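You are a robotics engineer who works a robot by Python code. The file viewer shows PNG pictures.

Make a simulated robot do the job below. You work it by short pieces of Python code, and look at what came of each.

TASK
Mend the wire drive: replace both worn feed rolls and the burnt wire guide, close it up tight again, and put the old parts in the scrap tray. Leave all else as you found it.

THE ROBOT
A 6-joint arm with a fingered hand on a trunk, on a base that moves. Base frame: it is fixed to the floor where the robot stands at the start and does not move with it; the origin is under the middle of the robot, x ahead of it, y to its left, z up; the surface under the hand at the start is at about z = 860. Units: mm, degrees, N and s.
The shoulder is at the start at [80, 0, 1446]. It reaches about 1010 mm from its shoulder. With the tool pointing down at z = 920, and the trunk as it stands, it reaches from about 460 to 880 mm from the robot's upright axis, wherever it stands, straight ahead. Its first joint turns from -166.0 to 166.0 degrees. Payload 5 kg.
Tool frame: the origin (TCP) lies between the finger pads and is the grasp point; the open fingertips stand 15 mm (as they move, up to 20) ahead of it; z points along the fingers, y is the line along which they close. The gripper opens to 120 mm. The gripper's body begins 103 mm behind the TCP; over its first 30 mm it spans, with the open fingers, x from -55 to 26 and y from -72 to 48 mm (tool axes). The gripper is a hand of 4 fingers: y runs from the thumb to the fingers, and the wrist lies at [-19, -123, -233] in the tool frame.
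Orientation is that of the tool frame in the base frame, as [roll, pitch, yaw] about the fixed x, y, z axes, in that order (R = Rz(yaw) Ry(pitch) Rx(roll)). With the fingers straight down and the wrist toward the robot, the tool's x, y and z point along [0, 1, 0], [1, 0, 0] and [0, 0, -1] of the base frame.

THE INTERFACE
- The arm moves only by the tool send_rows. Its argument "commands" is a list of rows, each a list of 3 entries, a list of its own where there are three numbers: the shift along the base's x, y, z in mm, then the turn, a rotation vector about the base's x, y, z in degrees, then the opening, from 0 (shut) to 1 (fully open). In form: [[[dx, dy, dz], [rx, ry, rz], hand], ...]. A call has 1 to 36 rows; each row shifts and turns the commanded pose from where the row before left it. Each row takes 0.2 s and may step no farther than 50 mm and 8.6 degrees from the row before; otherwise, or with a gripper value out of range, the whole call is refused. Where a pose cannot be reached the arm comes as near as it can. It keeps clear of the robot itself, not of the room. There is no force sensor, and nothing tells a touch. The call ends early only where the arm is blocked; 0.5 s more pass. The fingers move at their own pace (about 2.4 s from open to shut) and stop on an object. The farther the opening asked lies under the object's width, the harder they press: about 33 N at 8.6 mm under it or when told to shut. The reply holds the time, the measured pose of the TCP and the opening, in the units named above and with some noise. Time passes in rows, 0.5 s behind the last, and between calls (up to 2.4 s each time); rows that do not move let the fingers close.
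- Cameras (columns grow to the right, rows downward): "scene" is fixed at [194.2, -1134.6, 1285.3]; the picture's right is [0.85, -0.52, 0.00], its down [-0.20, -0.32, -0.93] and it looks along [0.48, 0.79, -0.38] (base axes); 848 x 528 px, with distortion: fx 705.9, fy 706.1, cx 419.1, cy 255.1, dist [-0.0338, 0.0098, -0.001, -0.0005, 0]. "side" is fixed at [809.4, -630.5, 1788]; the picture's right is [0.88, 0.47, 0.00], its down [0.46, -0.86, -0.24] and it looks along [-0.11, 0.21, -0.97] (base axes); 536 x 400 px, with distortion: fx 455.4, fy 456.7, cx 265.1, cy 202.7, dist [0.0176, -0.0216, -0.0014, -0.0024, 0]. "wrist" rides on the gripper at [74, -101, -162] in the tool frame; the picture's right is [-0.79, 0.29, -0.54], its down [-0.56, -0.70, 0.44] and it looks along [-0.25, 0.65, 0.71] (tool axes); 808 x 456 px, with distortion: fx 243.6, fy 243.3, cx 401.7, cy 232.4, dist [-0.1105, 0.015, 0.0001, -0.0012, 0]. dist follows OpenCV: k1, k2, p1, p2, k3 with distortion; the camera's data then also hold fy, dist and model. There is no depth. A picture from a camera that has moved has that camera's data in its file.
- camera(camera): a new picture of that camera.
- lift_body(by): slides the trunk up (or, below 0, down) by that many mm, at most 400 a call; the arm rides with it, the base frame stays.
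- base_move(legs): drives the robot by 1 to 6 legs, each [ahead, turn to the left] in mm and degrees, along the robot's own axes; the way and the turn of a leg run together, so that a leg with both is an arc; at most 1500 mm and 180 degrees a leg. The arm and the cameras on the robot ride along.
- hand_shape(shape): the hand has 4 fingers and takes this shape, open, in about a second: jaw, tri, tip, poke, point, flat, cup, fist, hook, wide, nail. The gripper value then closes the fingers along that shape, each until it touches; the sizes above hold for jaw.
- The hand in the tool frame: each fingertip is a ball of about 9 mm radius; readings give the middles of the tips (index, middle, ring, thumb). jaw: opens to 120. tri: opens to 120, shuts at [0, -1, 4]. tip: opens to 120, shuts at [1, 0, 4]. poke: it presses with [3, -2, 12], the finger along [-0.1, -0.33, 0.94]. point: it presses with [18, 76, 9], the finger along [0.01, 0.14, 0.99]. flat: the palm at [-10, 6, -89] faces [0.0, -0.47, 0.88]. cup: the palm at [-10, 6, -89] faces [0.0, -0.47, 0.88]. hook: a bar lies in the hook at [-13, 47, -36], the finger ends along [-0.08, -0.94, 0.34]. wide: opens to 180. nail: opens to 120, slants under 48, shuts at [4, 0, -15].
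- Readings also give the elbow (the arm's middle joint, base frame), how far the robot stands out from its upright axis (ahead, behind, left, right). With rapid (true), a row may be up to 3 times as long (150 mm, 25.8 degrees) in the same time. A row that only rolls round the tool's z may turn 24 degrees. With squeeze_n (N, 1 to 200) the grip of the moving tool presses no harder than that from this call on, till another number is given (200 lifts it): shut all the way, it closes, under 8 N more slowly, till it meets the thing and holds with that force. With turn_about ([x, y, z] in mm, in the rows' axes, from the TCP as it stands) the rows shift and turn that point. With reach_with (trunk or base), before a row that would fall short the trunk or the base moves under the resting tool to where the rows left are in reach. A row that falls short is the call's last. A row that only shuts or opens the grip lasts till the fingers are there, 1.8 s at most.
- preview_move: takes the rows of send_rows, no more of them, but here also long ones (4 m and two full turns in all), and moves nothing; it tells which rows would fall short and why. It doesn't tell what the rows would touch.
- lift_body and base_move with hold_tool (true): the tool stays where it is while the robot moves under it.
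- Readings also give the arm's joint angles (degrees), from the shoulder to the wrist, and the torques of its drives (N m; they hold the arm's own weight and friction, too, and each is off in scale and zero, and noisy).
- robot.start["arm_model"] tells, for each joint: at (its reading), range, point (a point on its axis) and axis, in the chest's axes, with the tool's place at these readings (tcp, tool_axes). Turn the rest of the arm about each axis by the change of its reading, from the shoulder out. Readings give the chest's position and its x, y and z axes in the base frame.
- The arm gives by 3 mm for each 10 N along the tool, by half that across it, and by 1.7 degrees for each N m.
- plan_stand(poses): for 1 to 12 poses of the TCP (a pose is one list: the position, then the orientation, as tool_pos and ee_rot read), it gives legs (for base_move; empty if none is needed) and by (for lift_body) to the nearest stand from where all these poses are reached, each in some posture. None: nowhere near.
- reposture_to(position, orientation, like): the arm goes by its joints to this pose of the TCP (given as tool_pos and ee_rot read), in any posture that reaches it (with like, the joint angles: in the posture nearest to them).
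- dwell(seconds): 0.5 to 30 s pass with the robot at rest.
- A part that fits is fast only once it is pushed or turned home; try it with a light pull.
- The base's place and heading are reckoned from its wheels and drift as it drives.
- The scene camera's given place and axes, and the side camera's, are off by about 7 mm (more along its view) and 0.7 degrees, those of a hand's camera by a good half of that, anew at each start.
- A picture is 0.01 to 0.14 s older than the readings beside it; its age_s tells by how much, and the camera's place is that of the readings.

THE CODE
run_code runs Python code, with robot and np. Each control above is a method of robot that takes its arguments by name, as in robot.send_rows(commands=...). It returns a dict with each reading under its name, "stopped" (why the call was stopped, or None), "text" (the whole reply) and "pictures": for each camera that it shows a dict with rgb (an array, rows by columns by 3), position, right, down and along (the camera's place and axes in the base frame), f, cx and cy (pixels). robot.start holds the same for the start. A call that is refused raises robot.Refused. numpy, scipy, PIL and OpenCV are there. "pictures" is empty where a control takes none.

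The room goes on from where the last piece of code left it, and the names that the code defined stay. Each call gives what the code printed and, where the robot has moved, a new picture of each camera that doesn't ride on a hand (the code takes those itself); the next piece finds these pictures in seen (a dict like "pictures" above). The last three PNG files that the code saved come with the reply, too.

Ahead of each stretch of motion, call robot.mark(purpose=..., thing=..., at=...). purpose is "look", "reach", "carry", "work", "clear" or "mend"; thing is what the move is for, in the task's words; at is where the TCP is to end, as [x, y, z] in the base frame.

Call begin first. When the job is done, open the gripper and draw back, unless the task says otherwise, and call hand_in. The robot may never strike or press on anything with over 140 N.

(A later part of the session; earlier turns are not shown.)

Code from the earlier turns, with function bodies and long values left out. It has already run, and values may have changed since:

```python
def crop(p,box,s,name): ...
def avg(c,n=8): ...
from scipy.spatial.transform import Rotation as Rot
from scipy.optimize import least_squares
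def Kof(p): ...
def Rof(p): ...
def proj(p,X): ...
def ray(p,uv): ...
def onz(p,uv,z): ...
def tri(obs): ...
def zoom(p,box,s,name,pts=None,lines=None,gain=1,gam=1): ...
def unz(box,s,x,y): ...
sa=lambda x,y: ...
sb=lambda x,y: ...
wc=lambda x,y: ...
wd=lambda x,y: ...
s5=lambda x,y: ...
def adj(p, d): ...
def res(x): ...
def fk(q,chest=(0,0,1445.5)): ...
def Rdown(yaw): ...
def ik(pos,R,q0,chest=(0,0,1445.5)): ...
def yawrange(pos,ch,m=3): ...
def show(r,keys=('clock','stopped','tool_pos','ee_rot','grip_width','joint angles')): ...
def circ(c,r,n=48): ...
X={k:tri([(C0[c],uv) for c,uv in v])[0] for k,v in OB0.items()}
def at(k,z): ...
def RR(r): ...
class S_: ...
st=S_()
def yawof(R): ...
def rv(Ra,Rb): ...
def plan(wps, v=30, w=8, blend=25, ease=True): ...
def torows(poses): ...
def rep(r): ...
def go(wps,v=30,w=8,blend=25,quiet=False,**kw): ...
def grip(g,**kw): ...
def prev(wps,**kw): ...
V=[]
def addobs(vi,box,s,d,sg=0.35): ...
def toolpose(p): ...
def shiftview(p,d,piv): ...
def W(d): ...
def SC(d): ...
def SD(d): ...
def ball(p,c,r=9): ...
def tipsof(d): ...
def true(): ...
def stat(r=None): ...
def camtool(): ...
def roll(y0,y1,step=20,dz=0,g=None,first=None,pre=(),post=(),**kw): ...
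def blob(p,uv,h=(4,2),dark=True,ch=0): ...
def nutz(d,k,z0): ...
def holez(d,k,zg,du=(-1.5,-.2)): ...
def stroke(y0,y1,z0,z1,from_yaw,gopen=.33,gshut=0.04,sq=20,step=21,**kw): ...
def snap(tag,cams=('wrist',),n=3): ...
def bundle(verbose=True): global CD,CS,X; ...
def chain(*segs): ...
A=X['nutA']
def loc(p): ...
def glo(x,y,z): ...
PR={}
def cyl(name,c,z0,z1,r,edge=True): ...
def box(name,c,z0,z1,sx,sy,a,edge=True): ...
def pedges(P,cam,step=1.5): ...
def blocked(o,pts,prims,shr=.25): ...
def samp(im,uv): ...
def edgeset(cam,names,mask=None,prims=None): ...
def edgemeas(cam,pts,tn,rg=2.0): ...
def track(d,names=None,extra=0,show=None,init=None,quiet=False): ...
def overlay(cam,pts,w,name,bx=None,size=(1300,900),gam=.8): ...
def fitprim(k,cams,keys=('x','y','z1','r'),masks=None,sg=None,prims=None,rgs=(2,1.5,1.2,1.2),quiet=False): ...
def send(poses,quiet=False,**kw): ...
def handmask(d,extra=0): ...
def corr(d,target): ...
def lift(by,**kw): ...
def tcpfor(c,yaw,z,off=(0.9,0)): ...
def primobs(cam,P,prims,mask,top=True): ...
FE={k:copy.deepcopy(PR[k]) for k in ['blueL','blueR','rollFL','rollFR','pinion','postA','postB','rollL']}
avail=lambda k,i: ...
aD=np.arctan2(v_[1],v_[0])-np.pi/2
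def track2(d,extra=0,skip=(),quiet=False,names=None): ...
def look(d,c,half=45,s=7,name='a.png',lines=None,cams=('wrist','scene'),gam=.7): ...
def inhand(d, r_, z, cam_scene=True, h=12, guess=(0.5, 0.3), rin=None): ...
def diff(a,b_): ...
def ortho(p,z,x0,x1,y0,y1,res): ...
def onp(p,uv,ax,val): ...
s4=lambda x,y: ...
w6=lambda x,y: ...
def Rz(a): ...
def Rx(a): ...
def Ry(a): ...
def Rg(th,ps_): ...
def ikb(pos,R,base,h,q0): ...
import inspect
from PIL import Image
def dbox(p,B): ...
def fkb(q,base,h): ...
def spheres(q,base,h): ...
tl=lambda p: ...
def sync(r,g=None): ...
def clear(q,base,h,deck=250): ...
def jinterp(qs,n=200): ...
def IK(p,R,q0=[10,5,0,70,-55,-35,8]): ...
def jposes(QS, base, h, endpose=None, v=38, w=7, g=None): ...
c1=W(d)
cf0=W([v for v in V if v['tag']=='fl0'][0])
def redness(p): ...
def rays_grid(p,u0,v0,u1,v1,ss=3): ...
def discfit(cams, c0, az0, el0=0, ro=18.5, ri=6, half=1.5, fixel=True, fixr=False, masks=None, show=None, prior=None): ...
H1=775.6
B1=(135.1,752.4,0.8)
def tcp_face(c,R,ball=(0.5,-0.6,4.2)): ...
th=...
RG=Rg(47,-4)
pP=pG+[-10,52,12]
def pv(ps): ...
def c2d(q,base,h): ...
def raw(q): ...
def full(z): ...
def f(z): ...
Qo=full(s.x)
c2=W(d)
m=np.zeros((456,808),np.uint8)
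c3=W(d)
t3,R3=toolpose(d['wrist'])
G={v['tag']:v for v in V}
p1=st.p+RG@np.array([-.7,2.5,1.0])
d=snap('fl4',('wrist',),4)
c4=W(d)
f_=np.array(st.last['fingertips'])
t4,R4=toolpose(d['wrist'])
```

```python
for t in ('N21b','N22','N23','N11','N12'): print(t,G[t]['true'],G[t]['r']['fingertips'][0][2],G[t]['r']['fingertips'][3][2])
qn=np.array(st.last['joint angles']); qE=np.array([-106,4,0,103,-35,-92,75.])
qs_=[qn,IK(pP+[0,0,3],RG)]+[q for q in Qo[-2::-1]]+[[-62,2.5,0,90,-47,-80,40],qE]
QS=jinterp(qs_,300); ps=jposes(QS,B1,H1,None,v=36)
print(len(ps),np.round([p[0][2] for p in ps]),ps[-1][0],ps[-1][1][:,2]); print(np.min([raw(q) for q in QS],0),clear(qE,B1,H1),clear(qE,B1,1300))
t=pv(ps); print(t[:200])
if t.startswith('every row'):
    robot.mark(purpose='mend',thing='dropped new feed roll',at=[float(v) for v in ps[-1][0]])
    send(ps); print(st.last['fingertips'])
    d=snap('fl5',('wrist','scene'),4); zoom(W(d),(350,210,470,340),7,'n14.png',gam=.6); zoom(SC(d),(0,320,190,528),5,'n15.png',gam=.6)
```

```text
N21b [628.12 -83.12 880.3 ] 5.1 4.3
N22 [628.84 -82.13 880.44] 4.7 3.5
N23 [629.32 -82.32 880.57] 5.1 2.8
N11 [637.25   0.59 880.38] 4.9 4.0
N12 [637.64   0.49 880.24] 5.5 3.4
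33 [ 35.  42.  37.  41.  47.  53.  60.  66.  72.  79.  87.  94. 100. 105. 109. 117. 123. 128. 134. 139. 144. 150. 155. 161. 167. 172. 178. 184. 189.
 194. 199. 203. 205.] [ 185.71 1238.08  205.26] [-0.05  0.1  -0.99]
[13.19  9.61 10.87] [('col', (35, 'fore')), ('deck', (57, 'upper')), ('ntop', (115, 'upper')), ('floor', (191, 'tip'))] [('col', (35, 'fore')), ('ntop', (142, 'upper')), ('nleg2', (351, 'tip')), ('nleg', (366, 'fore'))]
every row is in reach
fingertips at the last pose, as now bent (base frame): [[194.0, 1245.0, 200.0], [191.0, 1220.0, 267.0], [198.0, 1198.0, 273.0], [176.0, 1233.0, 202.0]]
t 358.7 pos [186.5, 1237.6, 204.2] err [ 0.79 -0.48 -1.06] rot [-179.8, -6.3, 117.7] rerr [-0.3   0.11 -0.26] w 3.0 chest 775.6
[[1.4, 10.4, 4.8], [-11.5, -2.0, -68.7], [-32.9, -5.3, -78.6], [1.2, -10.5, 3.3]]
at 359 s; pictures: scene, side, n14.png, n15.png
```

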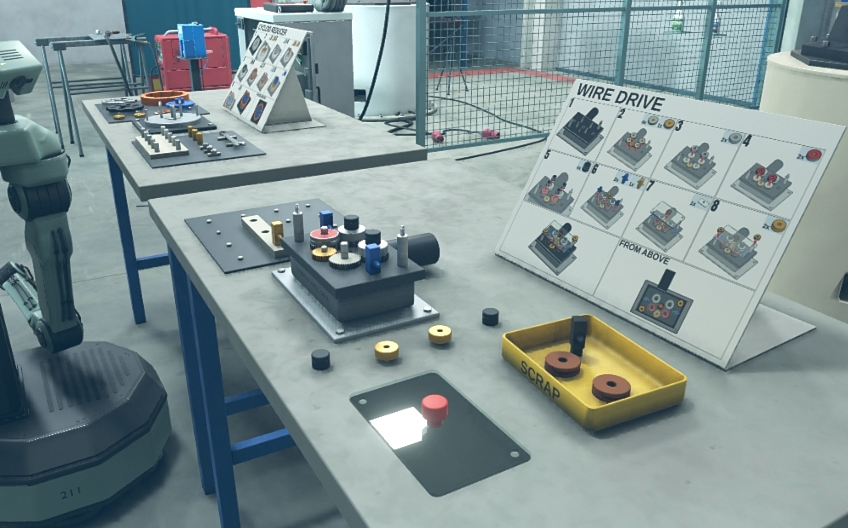

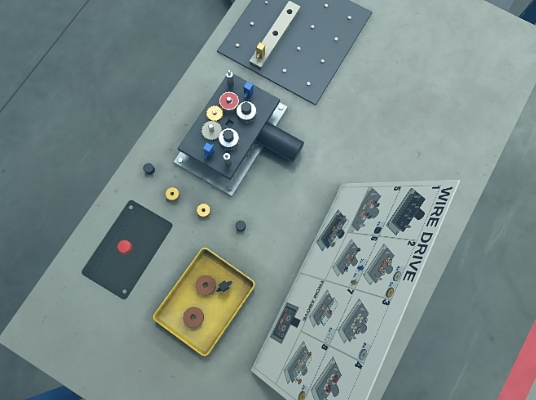

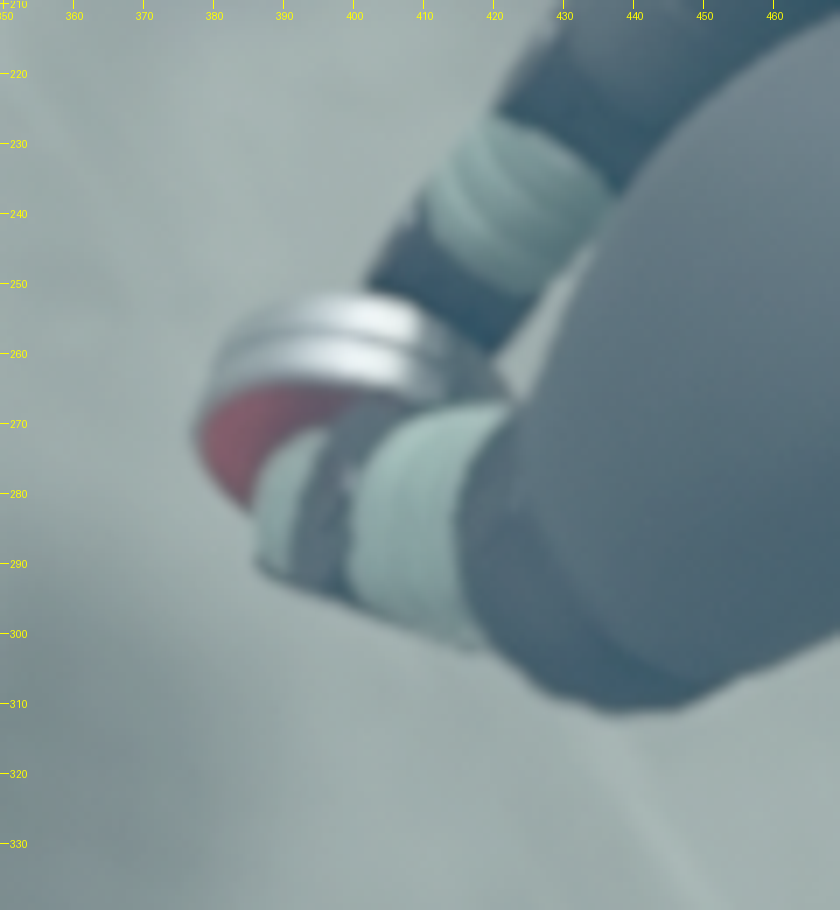

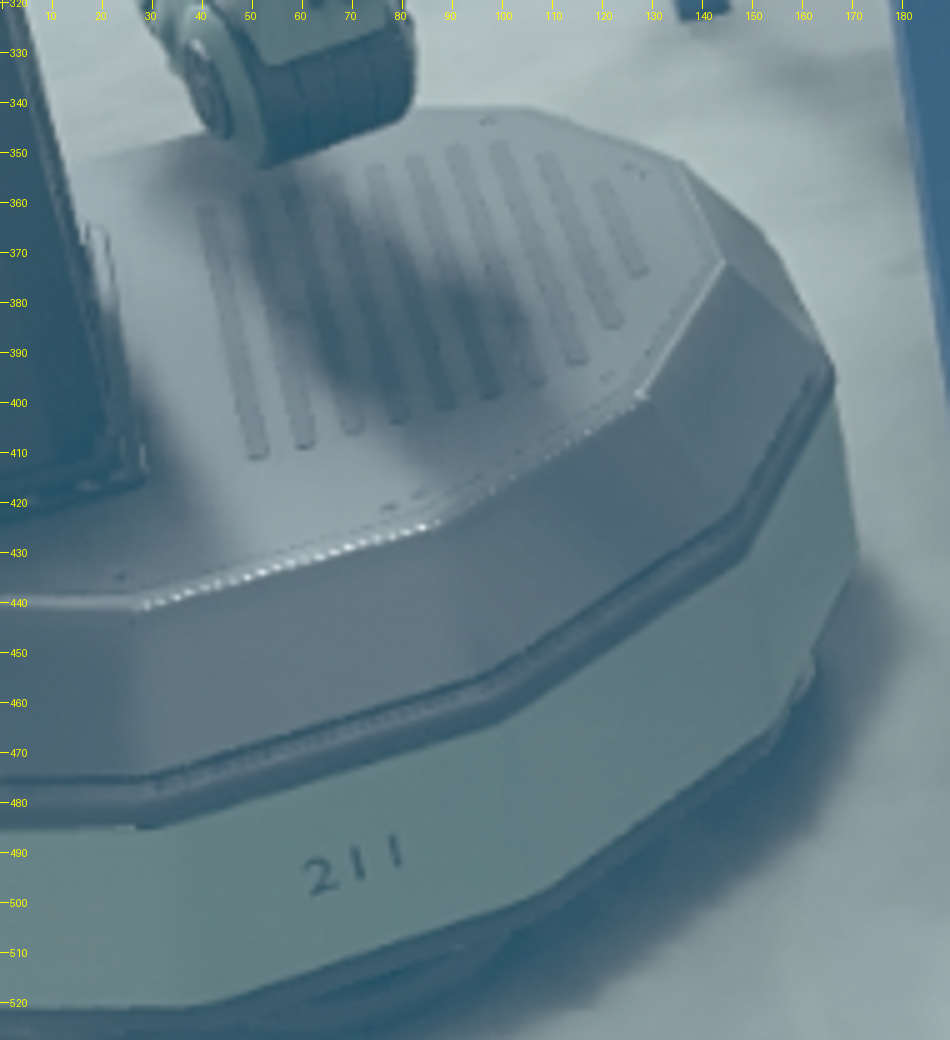

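```python
uvs=[(24,435),(77.5,421),(121,395.5),(97.5,343.5),(125.5,352.5)]; ls=np.array([(-71,-216),(47,-218),(158,-158),(158,160),(218,62)],float)
def f(z):
    P_=np.array([Rz(z[2])@np.r_[l,0]+[z[0],z[1],z[3]] for l in ls]); return np.r_[(proj(SC(d),P_)-uvs).ravel(),(z[3]-250)/3]
s=least_squares(f,[170,740,0,250]); print(s.x,s.fun.round(1))
def drive(Bs,legs):
    x_,y_,h_=Bs
    for a,t in legs:
        ch=a*np.sinc(t/360); x_+=ch*np.cos(np.radians(h_+t/2)); y_+=ch*np.sin(np.radians(h_+t/2)); h_+=t
    return np.array([x_,y_,h_])
Bt=s.x[:3]
for st0 in (Bt,np.array([132.2,753.8,.9])): print(drive(st0,[[-232,87.9],[-802,0],[0,-129.4]]))
```

```text
[185.28 752.03   0.46 251.64] [ 0.7 -0.1  0.2 -0.9 -1.4 -0.   0.2  1.   0.3  0.8  0.5]
[  12.34 -196.52  -41.04]
[ -33.41 -196.06  -40.6 ]
at 359 s; pictures: none, as the robot has not moved
```

```python
legs=[[-255,87.9],[-797,0],[0,-129.8]]; print(drive(Bt,legs))
robot.mark(purpose='mend',thing='dropped new feed roll',at=[350,110,950])
r=robot.lift_body(by=400); assert not r['stopped'],r['text']
r=robot.lift_body(by=1523-r['chest position'][2]); assert not r['stopped'],r['text']
print(r['tool_pos'],r['grip_width'],r['stands out'])
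r=robot.base_move(legs=legs); print(r['text']); sync(r)
d=snap('back0',('wrist','scene','side'),4)
Image.fromarray(d['wrist']['rgb']).resize((1616,912),Image.LANCZOS).save('n16.png')
```

```text
[  -2.38 -206.09  -41.44]
[186.4, 1238.5, 951.8] 6.5 [296.0, 296.0, 522.0, 338.0]
clock: 384.2
tool_pos: [349.4, 83.9, 952.0]
ee_rot: [-179.9, -6.6, 73.1]
grip_width: 4.5
shape: tip
fingertips: [[3.1, 10.6, 5.0], [-11.5, -2.0, -68.7], [-32.9, -5.3, -78.6], [1.1, -9.3, 3.9]]
joint angles: [-105.9, 4.1, 0.0, 103.0, -34.9, -92.3, 75.0]
joint torques: [3.36, 18.35, -2.37, 10.66, -1.0, 0.22, -0.03]
elbow: [62.3, -221.0, 1119.3]
trunk travel left (down, up): [-801.0, 39.0]
robot x, y, heading: [-27.2, -223.1, -43.3]
stands out: [296.0, 296.0, 521.0, 338.0]
chest position: [-26.7, -226.7, 1521.7]
chest axes: [[0.7224, -0.6915, -0.0002], [0.6915, 0.7224, -0.0002], [0.0002, 0.0, 1.0]]
cut short: leg 1
at 384 s; pictures: scene, side, n16.png
```

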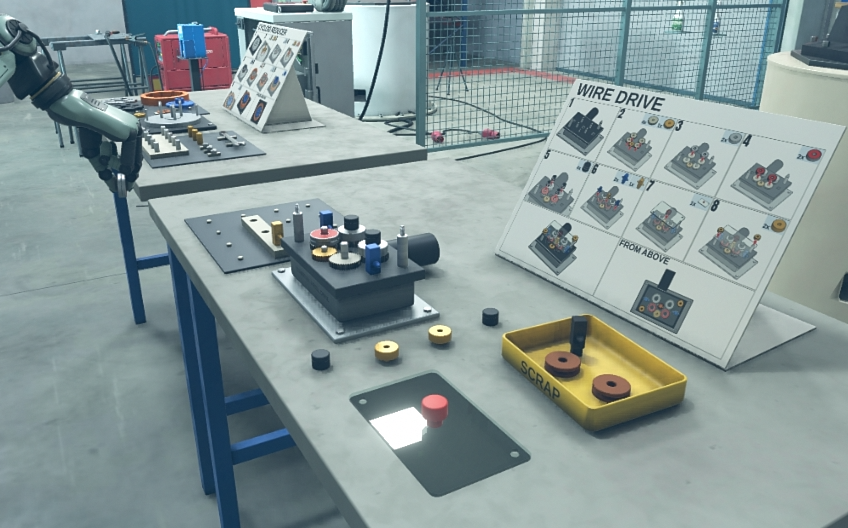

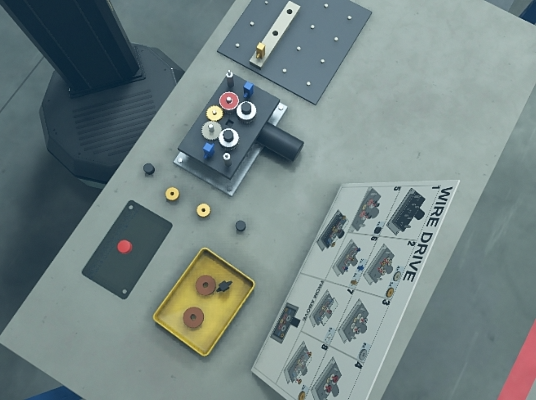

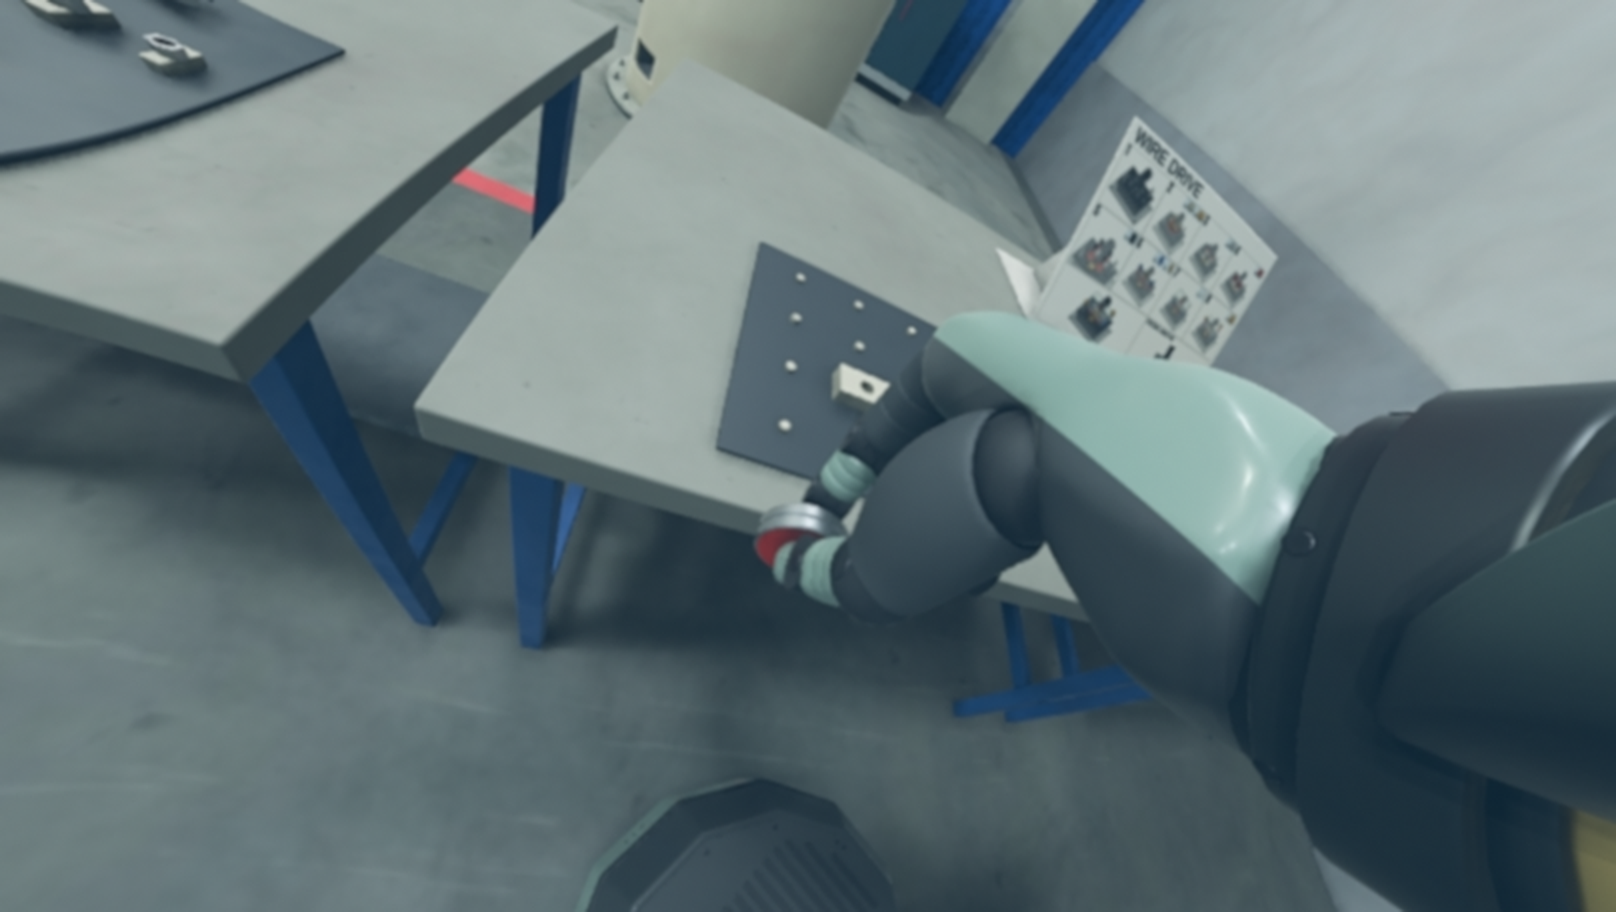

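```python
print({k:(np.round(P['c'],1).tolist(),round(float(P['z1']),1),round(float(P['r']),1)) for k,P in FE.items()})
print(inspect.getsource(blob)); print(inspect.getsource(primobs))
cb=W(d); cd_=W(G['deck'])
def bright(p,uv,h=4):
    u,v=int(round(uv[0])),int(round(uv[1])); a=p['rgb'][v-h:v+h+1,u-h:u+h+1].astype(float).mean(2); w=np.clip(a-(a.max()+np.median(a))/2,0,None); g=np.mgrid[-h:h+1,-h:h+1]
    return np.array([u+(w*g[1]).sum()/w.sum(),v+(w*g[0]).sum()/w.sum()])
ub=[bright(cb,np.array(u)/2) for u in [(785,425),(791,366),(796,317),(801,278),(859,345),(859,305),(912,330)]]
uo=[bright(cd_,np.array(u)/2) for u in [(934,307),(934,263),(935,227),(935,198),(987,272),(983,241),(1025,281)]]
A=np.array([onz(cb,u,869) for u in ub]); Bo=np.array([onz(cd_,u,869) for u in uo]); print(np.c_[A,Bo,Bo-A])
```

```text
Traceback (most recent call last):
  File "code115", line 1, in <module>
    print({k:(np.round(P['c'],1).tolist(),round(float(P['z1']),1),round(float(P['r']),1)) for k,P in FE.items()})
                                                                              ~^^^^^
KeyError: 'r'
at 384 s; pictures: none, as the robot has not moved
```

```python
print({k:(np.round(P['c'],1).tolist(),round(float(P['z1']),1),round(float(P.get('r',0)),1)) for k,P in FE.items()})
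cb=W(d); cd_=W(G['deck'])
def bright(p,uv,h=4):
    u,v=int(round(uv[0])),int(round(uv[1])); a=p['rgb'][v-h:v+h+1,u-h:u+h+1].astype(float).mean(2); w=np.clip(a-(a.max()+np.median(a))/2,0,None); g=np.mgrid[-h:h+1,-h:h+1]
    return np.array([u+(w*g[1]).sum()/w.sum(),v+(w*g[0]).sum()/w.sum()])
ub=[bright(cb,np.array(u)/2) for u in [(785,425),(791,366),(796,317),(801,278),(859,345),(859,305),(912,330)]]
uo=[bright(cd_,np.array(u)/2) for u in [(934,307),(934,263),(935,227),(935,198),(987,272),(983,241),(1025,281)]]
A=np.array([onz(cb,u,869) for u in ub]); Bo=np.array([onz(cd_,u,869) for u in uo]); print(np.c_[A,Bo,Bo-A])
```

```text
{'blueL': ([572.0, -257.6], 959.9, 0.0), 'blueR': ([565.0, -409.1], 959.9, 0.0), 'rollFL': ([590.6, -300.5], 944.4, 19.5), 'rollFR': ([587.2, -368.3], 944.5, 19.6), 'pinion': ([533.3, -331.9], 932.9, 16.1), 'postA': ([529.1, -256.9], 966.2, 7.0), 'postB': ([607.6, -410.3], 965.9, 7.0), 'pin': ([533.5, -331.8], 939.4, 2.9), 'shR': ([546.5, -366.3], 953.7, 4.2), 'shL': ([549.7, -298.2], 953.2, 4.2), 'studA': ([529.2, -257.0], 979.4, 2.3), 'studB': ([608.1, -409.7], 978.9, 2.3), 'capFL': ([590.3, -300.6], 962.1, 10.0), 'capFR': ([587.2, -368.3], 962.1, 10.0), 's1': ([477.6, -139.4], 869.9, 3.5), 's2': ([480.7, -74.7], 869.8, 3.5), 's3': ([483.7, -10.3], 870.2, 3.5), 'm1': ([601.0, -145.2], 870.2, 3.5), 'm2': ([603.8, -80.5], 870.2, 3.5), 'm3': ([607.0, -16.2], 870.5, 3.5), 'm4': ([610.0, 48.4], 870.5, 3.5), 'f1': ([662.6, -148.0], 870.2, 3.5), 'f2': ([665.7, -83.4], 870.2, 3.5), 'f3': ([668.7, -18.9], 870.3, 3.5), 'f4': ([671.7, 45.9], 870.2, 3.5), 'rollL': ([549.8, -298.6], 944.5, 19.8)}
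[[485.27  65.54 869.   486.87  56.42 869.     1.6   -9.12   0.  ]
 [547.57  64.07 869.   548.81  54.43 869.     1.24  -9.64   0.  ]
 [610.05  62.14 869.   610.41  51.89 869.     0.37 -10.24   0.  ]
 [672.37  60.38 869.   691.23  41.66 869.    18.87 -18.73   0.  ]
 [608.2   -3.1  869.   593.14  -7.64 869.   -15.06  -4.54   0.  ]
 [670.81  -4.92 869.   690.36 -26.61 869.    19.55 -21.69   0.  ]
 [669.12 -70.3  869.   682.96 -90.48 869.    13.84 -20.17   0.  ]]
at 384 s; pictures: none, as the robot has not moved
```

```python
ft=lambda k:np.r_[FE[k]['c'],FE[k]['z1']]
s4=ft('m4')+ft('s3')-ft('m3'); Pk=np.array([s4,(s4+ft('m4'))/2,ft('m4'),ft('f4'),ft('m3'),ft('f3'),ft('f2')]); Pk[:,2]-=1
legs_old=np.array([onz(cd_,np.array(u)/2,0) for u in [(428,526),(532,572)]]); legs_uv=np.array([(430,623),(533,646)])/2
def Tcam(p,z):
    q=dict(p); R=Rz(z[2]); q['position']=R@p['position']+[z[0],z[1],0]
    for k in ('right','down','along'): q[k]=R@p[k]
    return q
s=least_squares(lambda z:np.r_[(proj(Tcam(cb,z),Pk)-ub).ravel(),.4*(proj(Tcam(cb,z),legs_old)-legs_uv).ravel()],[0,-10,0]); print(s.x,s.fun.round(1))
zT0=s.x
# check with the base as the side camera sees it
zoom(SD(d),(35,30,200,195),7,'n17.png',gam=.55,pts=proj(SD(d),[Rz(zT0[2])@(Rz(-43.5)@np.r_[l,0]+[-27,-225,250])+[zT0[0],zT0[1],0] for l in [(-72,-214),(-73,219),(46,-218),(159,-154),(-57,-133),(-58,141)]]))
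class Fr:
    def __init__(s,rb): s.rb=rb; s.R=np.eye(3); s.t=np.zeros(3); s.Refused=rb.Refused; s.start=rb.start
    def setT(s,R,t):
        # compose a further correction onto the frame
        s.R=R@s.R; s.t=R@s.t+t; st.p=R@st.p+t; st.R=R@st.R
    def out(s,r):
        r=dict(r)
        for k in ('tool_pos','elbow','chest position'):
            if k in r: r[k]=np.round(s.R@np.array(r[k])+s.t,2).tolist()
        if 'ee_rot' in r: r['ee_rot']=np.round(Rot.from_matrix(s.R@RR(r)).as_euler('xyz',degrees=True),2).tolist()
        if 'wrist' in r.get('pictures',{}):
            p=dict(r['pictures']['wrist']); p['position']=s.R@p['position']+s.t
            for k in ('right','down','along'): p[k]=s.R@p[k]
            r['pictures']=dict(r['pictures'],wrist=p)
        return r
    def rows(s,c): return [[(s.R.T@np.array(a)).tolist(),(s.R.T@np.array(w)).tolist(),g] for a,w,g in c]
    def send_rows(s,commands,**kw): return s.out(s.rb.send_rows(commands=s.rows(commands),**kw))
    def preview_move(s,commands,**kw): return s.rb.preview_move(commands=s.rows(commands),**kw)
    def mark(s,purpose,thing,at): return s.rb.mark(purpose=purpose,thing=thing,at=np.round(s.R.T@(np.array(at,float)-s.t),1).tolist())
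    def camera(s,**kw): return s.out(s.rb.camera(**kw))
    def lift_body(s,**kw): return s.out(s.rb.lift_body(**kw))
    def hand_shape(s,**kw): return s.out(s.rb.hand_shape(**kw))
    def dwell(s,**kw): return s.out(s.rb.dwell(**kw))
rb=Fr(robot)
t0_,R0_=toolpose(d['wrist']); st.p=(st.p+t0_)/2; st.R=Rot.from_matrix([st.R,R0_]).mean().as_matrix()
rb.setT(Rz(zT0[2]),np.array([zT0[0],zT0[1],0])); st.last=rb.out(st.last); b=np.zeros(3)
for n in ('send','lift','avg','pv'):
    src=inspect.getsource(globals()[n]).replace('robot.','rb.'); exec(src,globals())
print(st.p,st.last['tool_pos'],st.last['chest position'])
```

```text
[-0.38 -1.95 -1.08] [ 0.1 -0.4  0.3 -0.   0.2  0.1 -0.1  0.3 -0.  -0.  -0.2  0.2 -0.4  0.1 -0.7 -0.1 -0.3 -0.1]
[350.86  75.63 952.22] [350.55, 75.33, 952.0] [-31.36, -228.1, 1521.7]
at 384 s; pictures: n17.png
```

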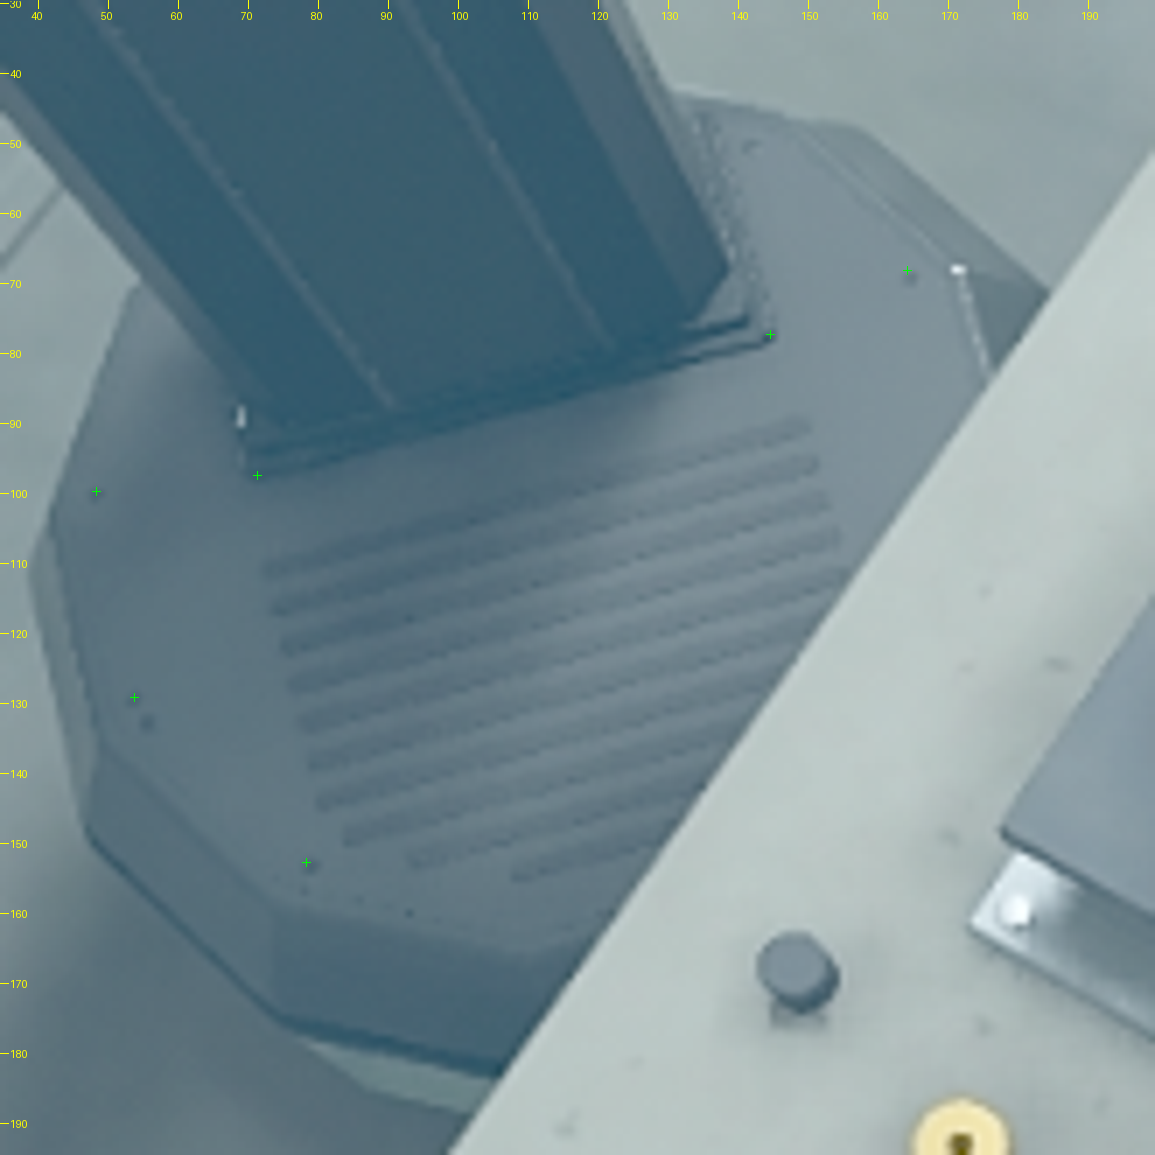

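```python
RL=Rz(-3)@Ry(22)@Rdown(90)
f_=np.array(st.last['fingertips']); mid=(f_[0]+f_[3])/2; ax=RL@(f_[0]-f_[3]); ax/=np.linalg.norm(ax); tl_=np.degrees(np.arcsin(-ax[2])); print('roll tilt',tl_,ax)
cell=(ft('m1')+ft('m2')+ft('f1')+ft('f2'))/4; hdir=np.r_[ax[:2],0]/np.linalg.norm(ax[:2])
piv=np.r_[cell[:2],866]-21*hdir; s_,c_=np.sin(np.radians(tl_)),np.cos(np.radians(tl_))
pL=piv+hdir*(20*s_-5.85*c_)+[0,0,20*c_+5.85*s_]-RL@mid; print(cell,pL)
rb.mark('mend','dropped new feed roll',pL)
go([((530,-55,972),Rz(-8)@Ry(14)@Rdown(90),None),(pL+[-4,3,40],RL,None),(pL+[0,0,10],RL,None)],v=32,blend=22)
d=snap('lay0',('wrist','scene','side'),4); track2(d,extra=8)
zoom(W(d),(200,100,620,456),3,'n18.png',gam=.7,pts=proj(W(d),[ft(k) for k in FE]))
```

```text
roll tilt 25.029444499766246 [ 0.9   0.05 -0.42]
[ 633.28 -114.27  870.2 ] [ 616.42 -117.46  890.97]
t 387.3 pos [616.56, -117.04, 902.8] err [0.14 0.42 1.83] rot [-157.8, 0.1, 86.92] rerr [-0.09  0.21 -0.08] w 4.4 chest 1521.7
Traceback (most recent call last):
  File "code61", line 20, in track2
    o=primobs(cam,P,PR,m)
  File "code60", line 5, in primobs
    pts,tn,_=edgeset(cam,['_'],mask,pr)
             ~~~~~~~^^^^^^^^^^^^^^^^^^^
  File "code30", line 59, in edgeset
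    L=[(pedges(prims[k],cam),k) for k in names]; pts=np.vstack([l[0][0] for l in L]); tn=np.vstack([l[0][1] for l in L]); ids=np.concatenate([[l[1]]*len(l[0][0]) for l in L])
        ~~~~~~^^^^^^^^^^^^^^
  File "code30", line 28, in pedges
    cs=[P['c']+R2(P['a'])@(P['s']*s) for s in [(1,1),(-1,1),(-1,-1),(1,-1)]]
               ~~^^^^^^^^
TypeError: 'numpy.ndarray' object is not callable
at 387 s; pictures: scene, side
```

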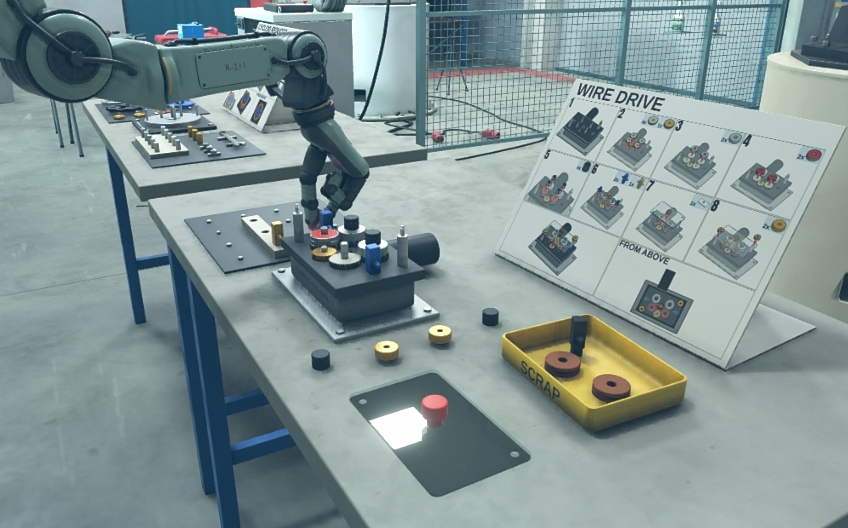

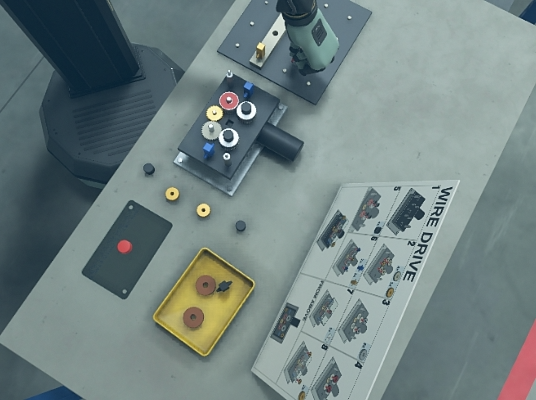

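```python
def R2(a):
    c,s=np.cos(np.radians(a)),np.sin(np.radians(a)); return np.array([[c,-s],[s,c]])
import types,dis
def gl(co):
    o={i.argval for i in dis.get_instructions(co) if i.opname=='LOAD_GLOBAL'}
    for c in co.co_consts:
        if isinstance(c,types.CodeType): o|=gl(c)
    return o
seen_=set(); todo=['track2','track','inhand','fitprim','holez','look','chain','go','stroke','snap','ortho','corr','tcpfor','glo','loc','lift','grip','circ','diff']; data=set()
while todo:
    n=todo.pop()
    if n in seen_ or n not in globals(): continue
    seen_.add(n); o=globals()[n]
    if isinstance(o,types.FunctionType) and o.__code__.co_filename.startswith(('code','<string')): todo+=list(gl(o.__code__))
    elif not isinstance(o,(types.ModuleType,types.FunctionType,type)): data.add(n)
print(sorted(data)); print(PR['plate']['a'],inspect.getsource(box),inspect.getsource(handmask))
track2(d,extra=8)
zoom(W(d),(200,100,620,456),3,'n18.png',gam=.7,pts=proj(W(d),[ft(k) for k in FE]))
```

```text
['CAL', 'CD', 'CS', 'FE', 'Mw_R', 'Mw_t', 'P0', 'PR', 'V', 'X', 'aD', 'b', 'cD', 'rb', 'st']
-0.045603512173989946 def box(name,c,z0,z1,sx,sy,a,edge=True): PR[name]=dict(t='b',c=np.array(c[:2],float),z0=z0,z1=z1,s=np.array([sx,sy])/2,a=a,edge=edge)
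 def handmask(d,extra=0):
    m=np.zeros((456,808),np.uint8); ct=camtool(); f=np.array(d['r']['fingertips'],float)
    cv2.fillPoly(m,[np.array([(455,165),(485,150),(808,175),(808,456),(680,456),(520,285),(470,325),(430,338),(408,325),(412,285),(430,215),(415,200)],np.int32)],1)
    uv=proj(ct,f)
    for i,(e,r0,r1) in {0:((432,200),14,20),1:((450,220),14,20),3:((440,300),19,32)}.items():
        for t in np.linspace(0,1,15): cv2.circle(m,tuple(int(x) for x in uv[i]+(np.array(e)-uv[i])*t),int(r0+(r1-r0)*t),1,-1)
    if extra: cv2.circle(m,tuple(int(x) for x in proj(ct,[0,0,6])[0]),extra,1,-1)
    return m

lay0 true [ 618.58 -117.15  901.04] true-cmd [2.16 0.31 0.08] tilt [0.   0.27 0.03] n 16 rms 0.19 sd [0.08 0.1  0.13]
at 387 s; pictures: n18.png
```

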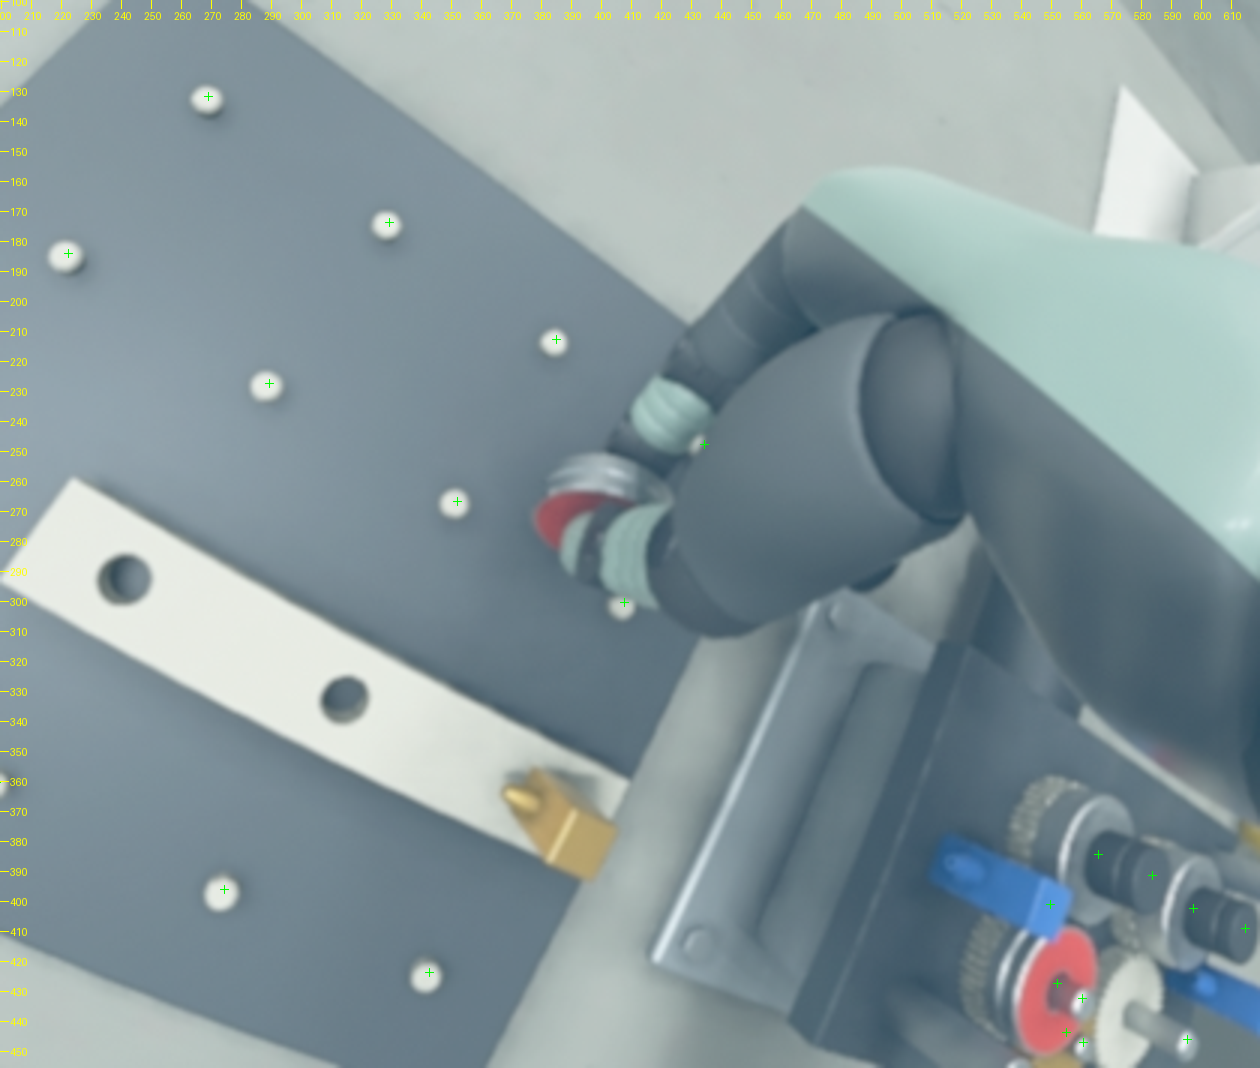

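```python
def R2(a):
    c,s=np.cos(a),np.sin(a); return np.array([[c,-s],[s,c]])
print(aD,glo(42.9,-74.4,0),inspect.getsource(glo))
track2(d,extra=8); t0_,_=toolpose(d['wrist']); print('true-cam',d['true']-t0_)
sh=np.r_[(d['true']-t0_)[:2],0]*.8; rb.setT(np.eye(3),sh); b=d['true']-st.p; print('b',b)
p0=pL+[0,0,.4]-b
ps=plan([(p0,None,None)],v=5)
ps+=[(p0+hdir*1.5+[0,0,1],RL,.09)]
for i in range(1,6): ps.append((p0+hdir*(1.5+5*i)+[0,0,1+3.4*i],RL,.09+.08*i))
rb.mark('mend','dropped new feed roll',ps[-1][0])
send(ps)
d=snap('lay1',('wrist','scene','side'),4); track2(d)
zoom(W(d),(300,170,500,370),5,'n19.png',gam=.7)
```

```text
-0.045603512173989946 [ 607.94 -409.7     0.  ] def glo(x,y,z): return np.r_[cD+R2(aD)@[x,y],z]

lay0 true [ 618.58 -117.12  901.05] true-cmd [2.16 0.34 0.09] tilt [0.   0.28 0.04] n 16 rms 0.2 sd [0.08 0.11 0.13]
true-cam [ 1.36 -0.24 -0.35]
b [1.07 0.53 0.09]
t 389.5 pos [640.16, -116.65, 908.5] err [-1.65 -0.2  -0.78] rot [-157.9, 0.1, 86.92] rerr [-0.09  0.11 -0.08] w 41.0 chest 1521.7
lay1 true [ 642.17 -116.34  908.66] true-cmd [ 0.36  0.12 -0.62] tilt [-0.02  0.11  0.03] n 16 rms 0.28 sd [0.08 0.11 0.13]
at 390 s; pictures: scene, side, n19.png
```

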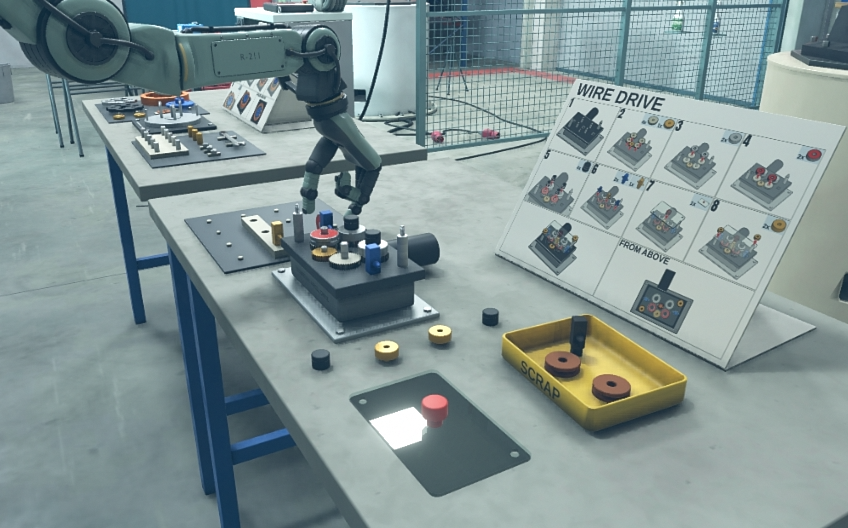

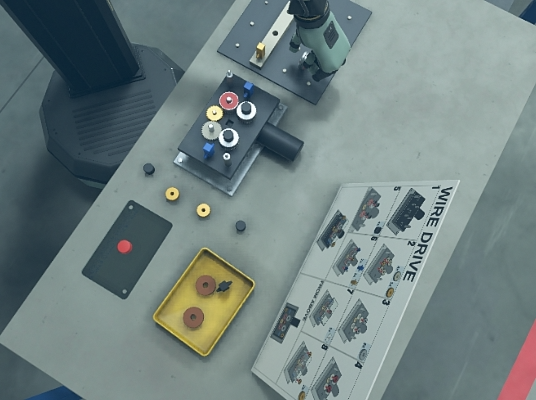

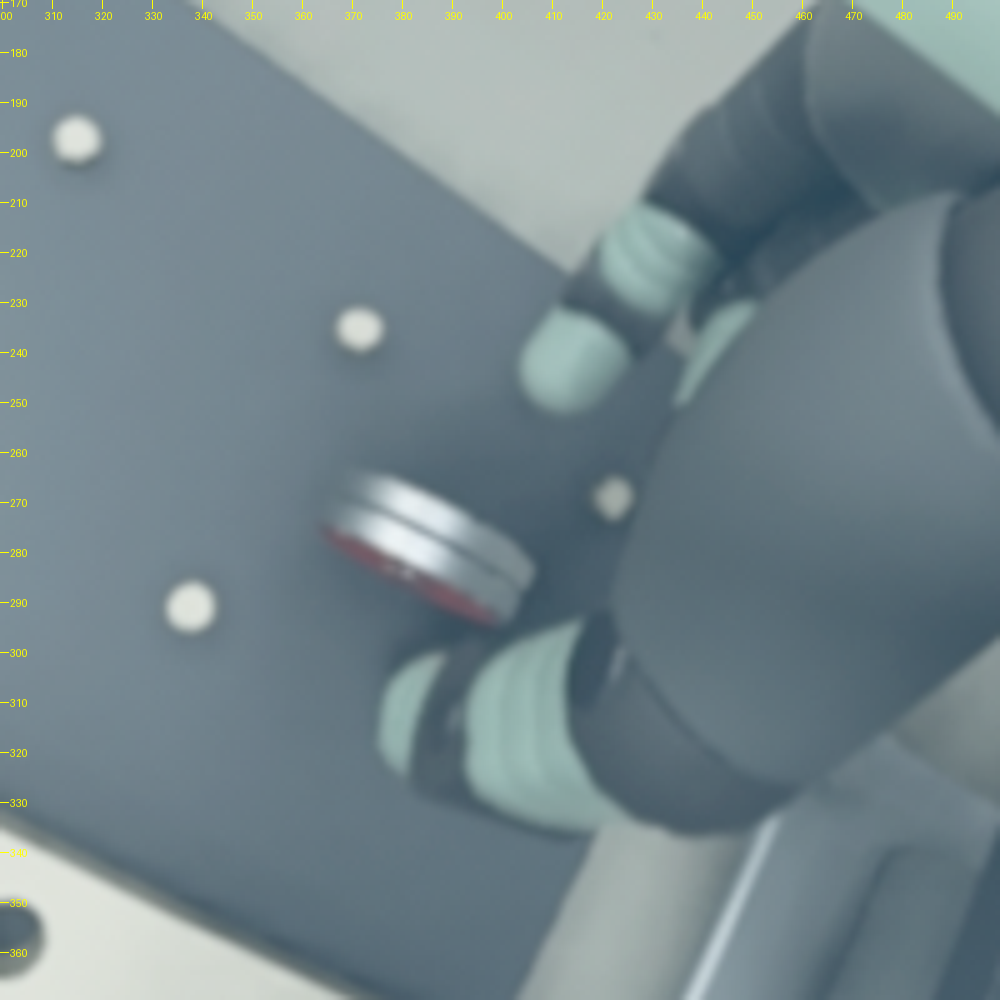

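```python
d=snap('lay1b',('wrist','side'),5); track2(d); cw=d['cam']
c0_=onz(cw,(380.5,284),886); print(c0_)
xs,sd=discfit([cw],c0_,183,ro=18.05,ri=6.5,half=1.2,prior=[10,10,.2,20,5,.002,.2,1]); print(xs,sd)
def ring(c,n,r,k=48):
    n=np.array(n)/np.linalg.norm(n); u=np.cross(n,[0,0,1.]); u/=np.linalg.norm(u); v=np.cross(n,u); a=np.linspace(0,2*np.pi,k+1); return c+r*(np.cos(a)[:,None]*u+np.sin(a)[:,None]*v)
az,el=np.radians(xs[3:5]); nr=np.array([np.cos(az)*np.cos(el),np.sin(az)*np.cos(el),np.sin(el)])
look(d,xs[:3],40,7,'n20.png',lines=[ring(xs[:3],nr,20),ring(xs[:3]-11.7*nr,nr,20)],cams=('wrist','side'));
```

```text
lay1b true [ 642.15 -116.3   908.67] true-cmd [ 0.33  0.15 -0.61] tilt [-0.02  0.11  0.03] n 16 rms 0.29 sd [0.08 0.11 0.13]
[ 626.64 -109.09  886.  ]
[ 626.17 -109.96  886.08  178.77    0.42   18.05    6.59    1.43] [0.03 0.1  0.2  0.12 0.19 0.   0.14 0.04]
at 390 s; pictures: n20.png
```

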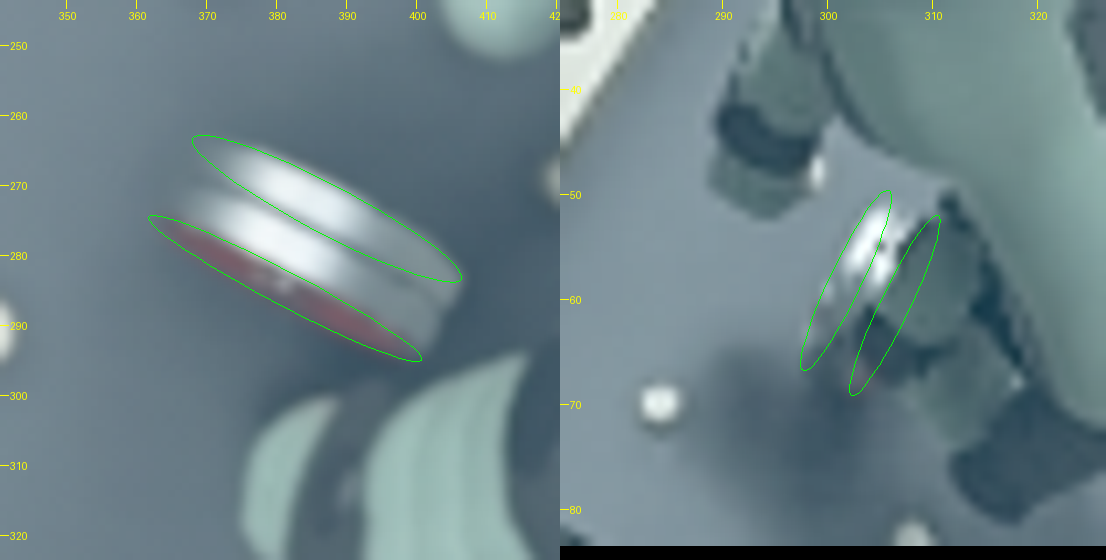

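```python
b=d['true']-st.p
print(PR['mat']['c'],PR['mat']['s'])
def Rtip(yaw,t=2.4): return Rdown(yaw)@Rx(-t)
RP=Rtip(90); print((RP@np.array([0,25,5.3]))[2],(RP@np.array([0,-26,3.2]))[2])
th=np.array([0.2,-40,2.5]); T_=lambda p:np.array(p,float)-RP@th-b
ps=chain(([(T_((607,-108,897)),RP,None)],dict(v=12,w=8)),
         ([(T_((616,-108,896.5)),None,None),(T_((634,-108,904.5)),None,None)],dict(v=7,blend=2,ease=False)),
         ([(np.array([658,-111,903])-b,Rtip(97),.45)],dict(v=8,w=5)))
print(len(ps),np.round([p[0] for p in ps]).tolist())
rb.mark('mend','dropped new feed roll',ps[-1][0])
send(ps)
d=snap('lay2',('wrist','scene','side'),4); track2(d)
zoom(W(d),(300,170,500,370),5,'n21.png',gam=.7)
```

```text
Traceback (most recent call last):
  File "code122", line 2, in <module>
    print(PR['mat']['c'],PR['mat']['s'])
          ~~^^^^^^^
KeyError: 'mat'
at 390 s; pictures: none, as the robot has not moved
```

```python
b=d['true']-st.p
print([onz(cw,u,866) for u in [(340,171),(412,224)]])
def Rtip(yaw,t=2.4): return Rdown(yaw)@Rx(-t)
RP=Rtip(90); za,zb=(RP@np.array([0,25,5.3]))[2],(RP@np.array([0,-26,3.2]))[2]; print(za,zb); assert abs(za-zb)<.5
th=np.array([0.2,-40,2.5]); T_=lambda p:np.array(p,float)-RP@th-b
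ps=chain(([(T_((607,-108,897)),RP,None)],dict(v=12,w=8)),
         ([(T_((616,-108,896.5)),None,None),(T_((634,-108,904.5)),None,None)],dict(v=7,blend=2,ease=False)),
         ([(np.array([658,-111,903])-b,Rtip(97),.45)],dict(v=8,w=5)))
print(len(ps),np.round([p[0] for p in ps]).tolist())
rb.mark('mend','dropped new feed roll',ps[-1][0])
send(ps)
d=snap('lay2',('wrist','scene','side'),4); track2(d)
zoom(W(d),(300,170,500,370),5,'n21.png',gam=.7)
```

```text
[array([706.86, -24.13, 866.  ]), array([ 701.11, -116.92,  866.  ])]
-4.248459656293956 -4.285960053275541
14 [[642.0, -115.0, 908.0], [644.0, -113.0, 906.0], [645.0, -111.0, 904.0], [646.0, -109.0, 903.0], [647.0, -108.0, 902.0], [652.0, -108.0, 901.0], [658.0, -108.0, 902.0], [663.0, -108.0, 905.0], [668.0, -108.0, 907.0], [674.0, -108.0, 909.0], [671.0, -109.0, 908.0], [665.0, -110.0, 906.0], [660.0, -111.0, 904.0], [658.0, -111.0, 904.0]]
t 392.9 pos [656.66, -111.96, 902.5] err [-1.01 -0.81 -1.11] rot [177.6, -0.1, 96.92] rerr [ 0.1   0.01 -0.08] w 54.3 chest 1521.7
lay2 true [ 657.48 -111.08  902.59] true-cmd [-0.18  0.07 -1.02] tilt [-0.02  0.08 -0.01] n 8 rms 0.18 sd [0.14 0.12 0.22]
at 393 s; pictures: scene, side, n21.png
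```

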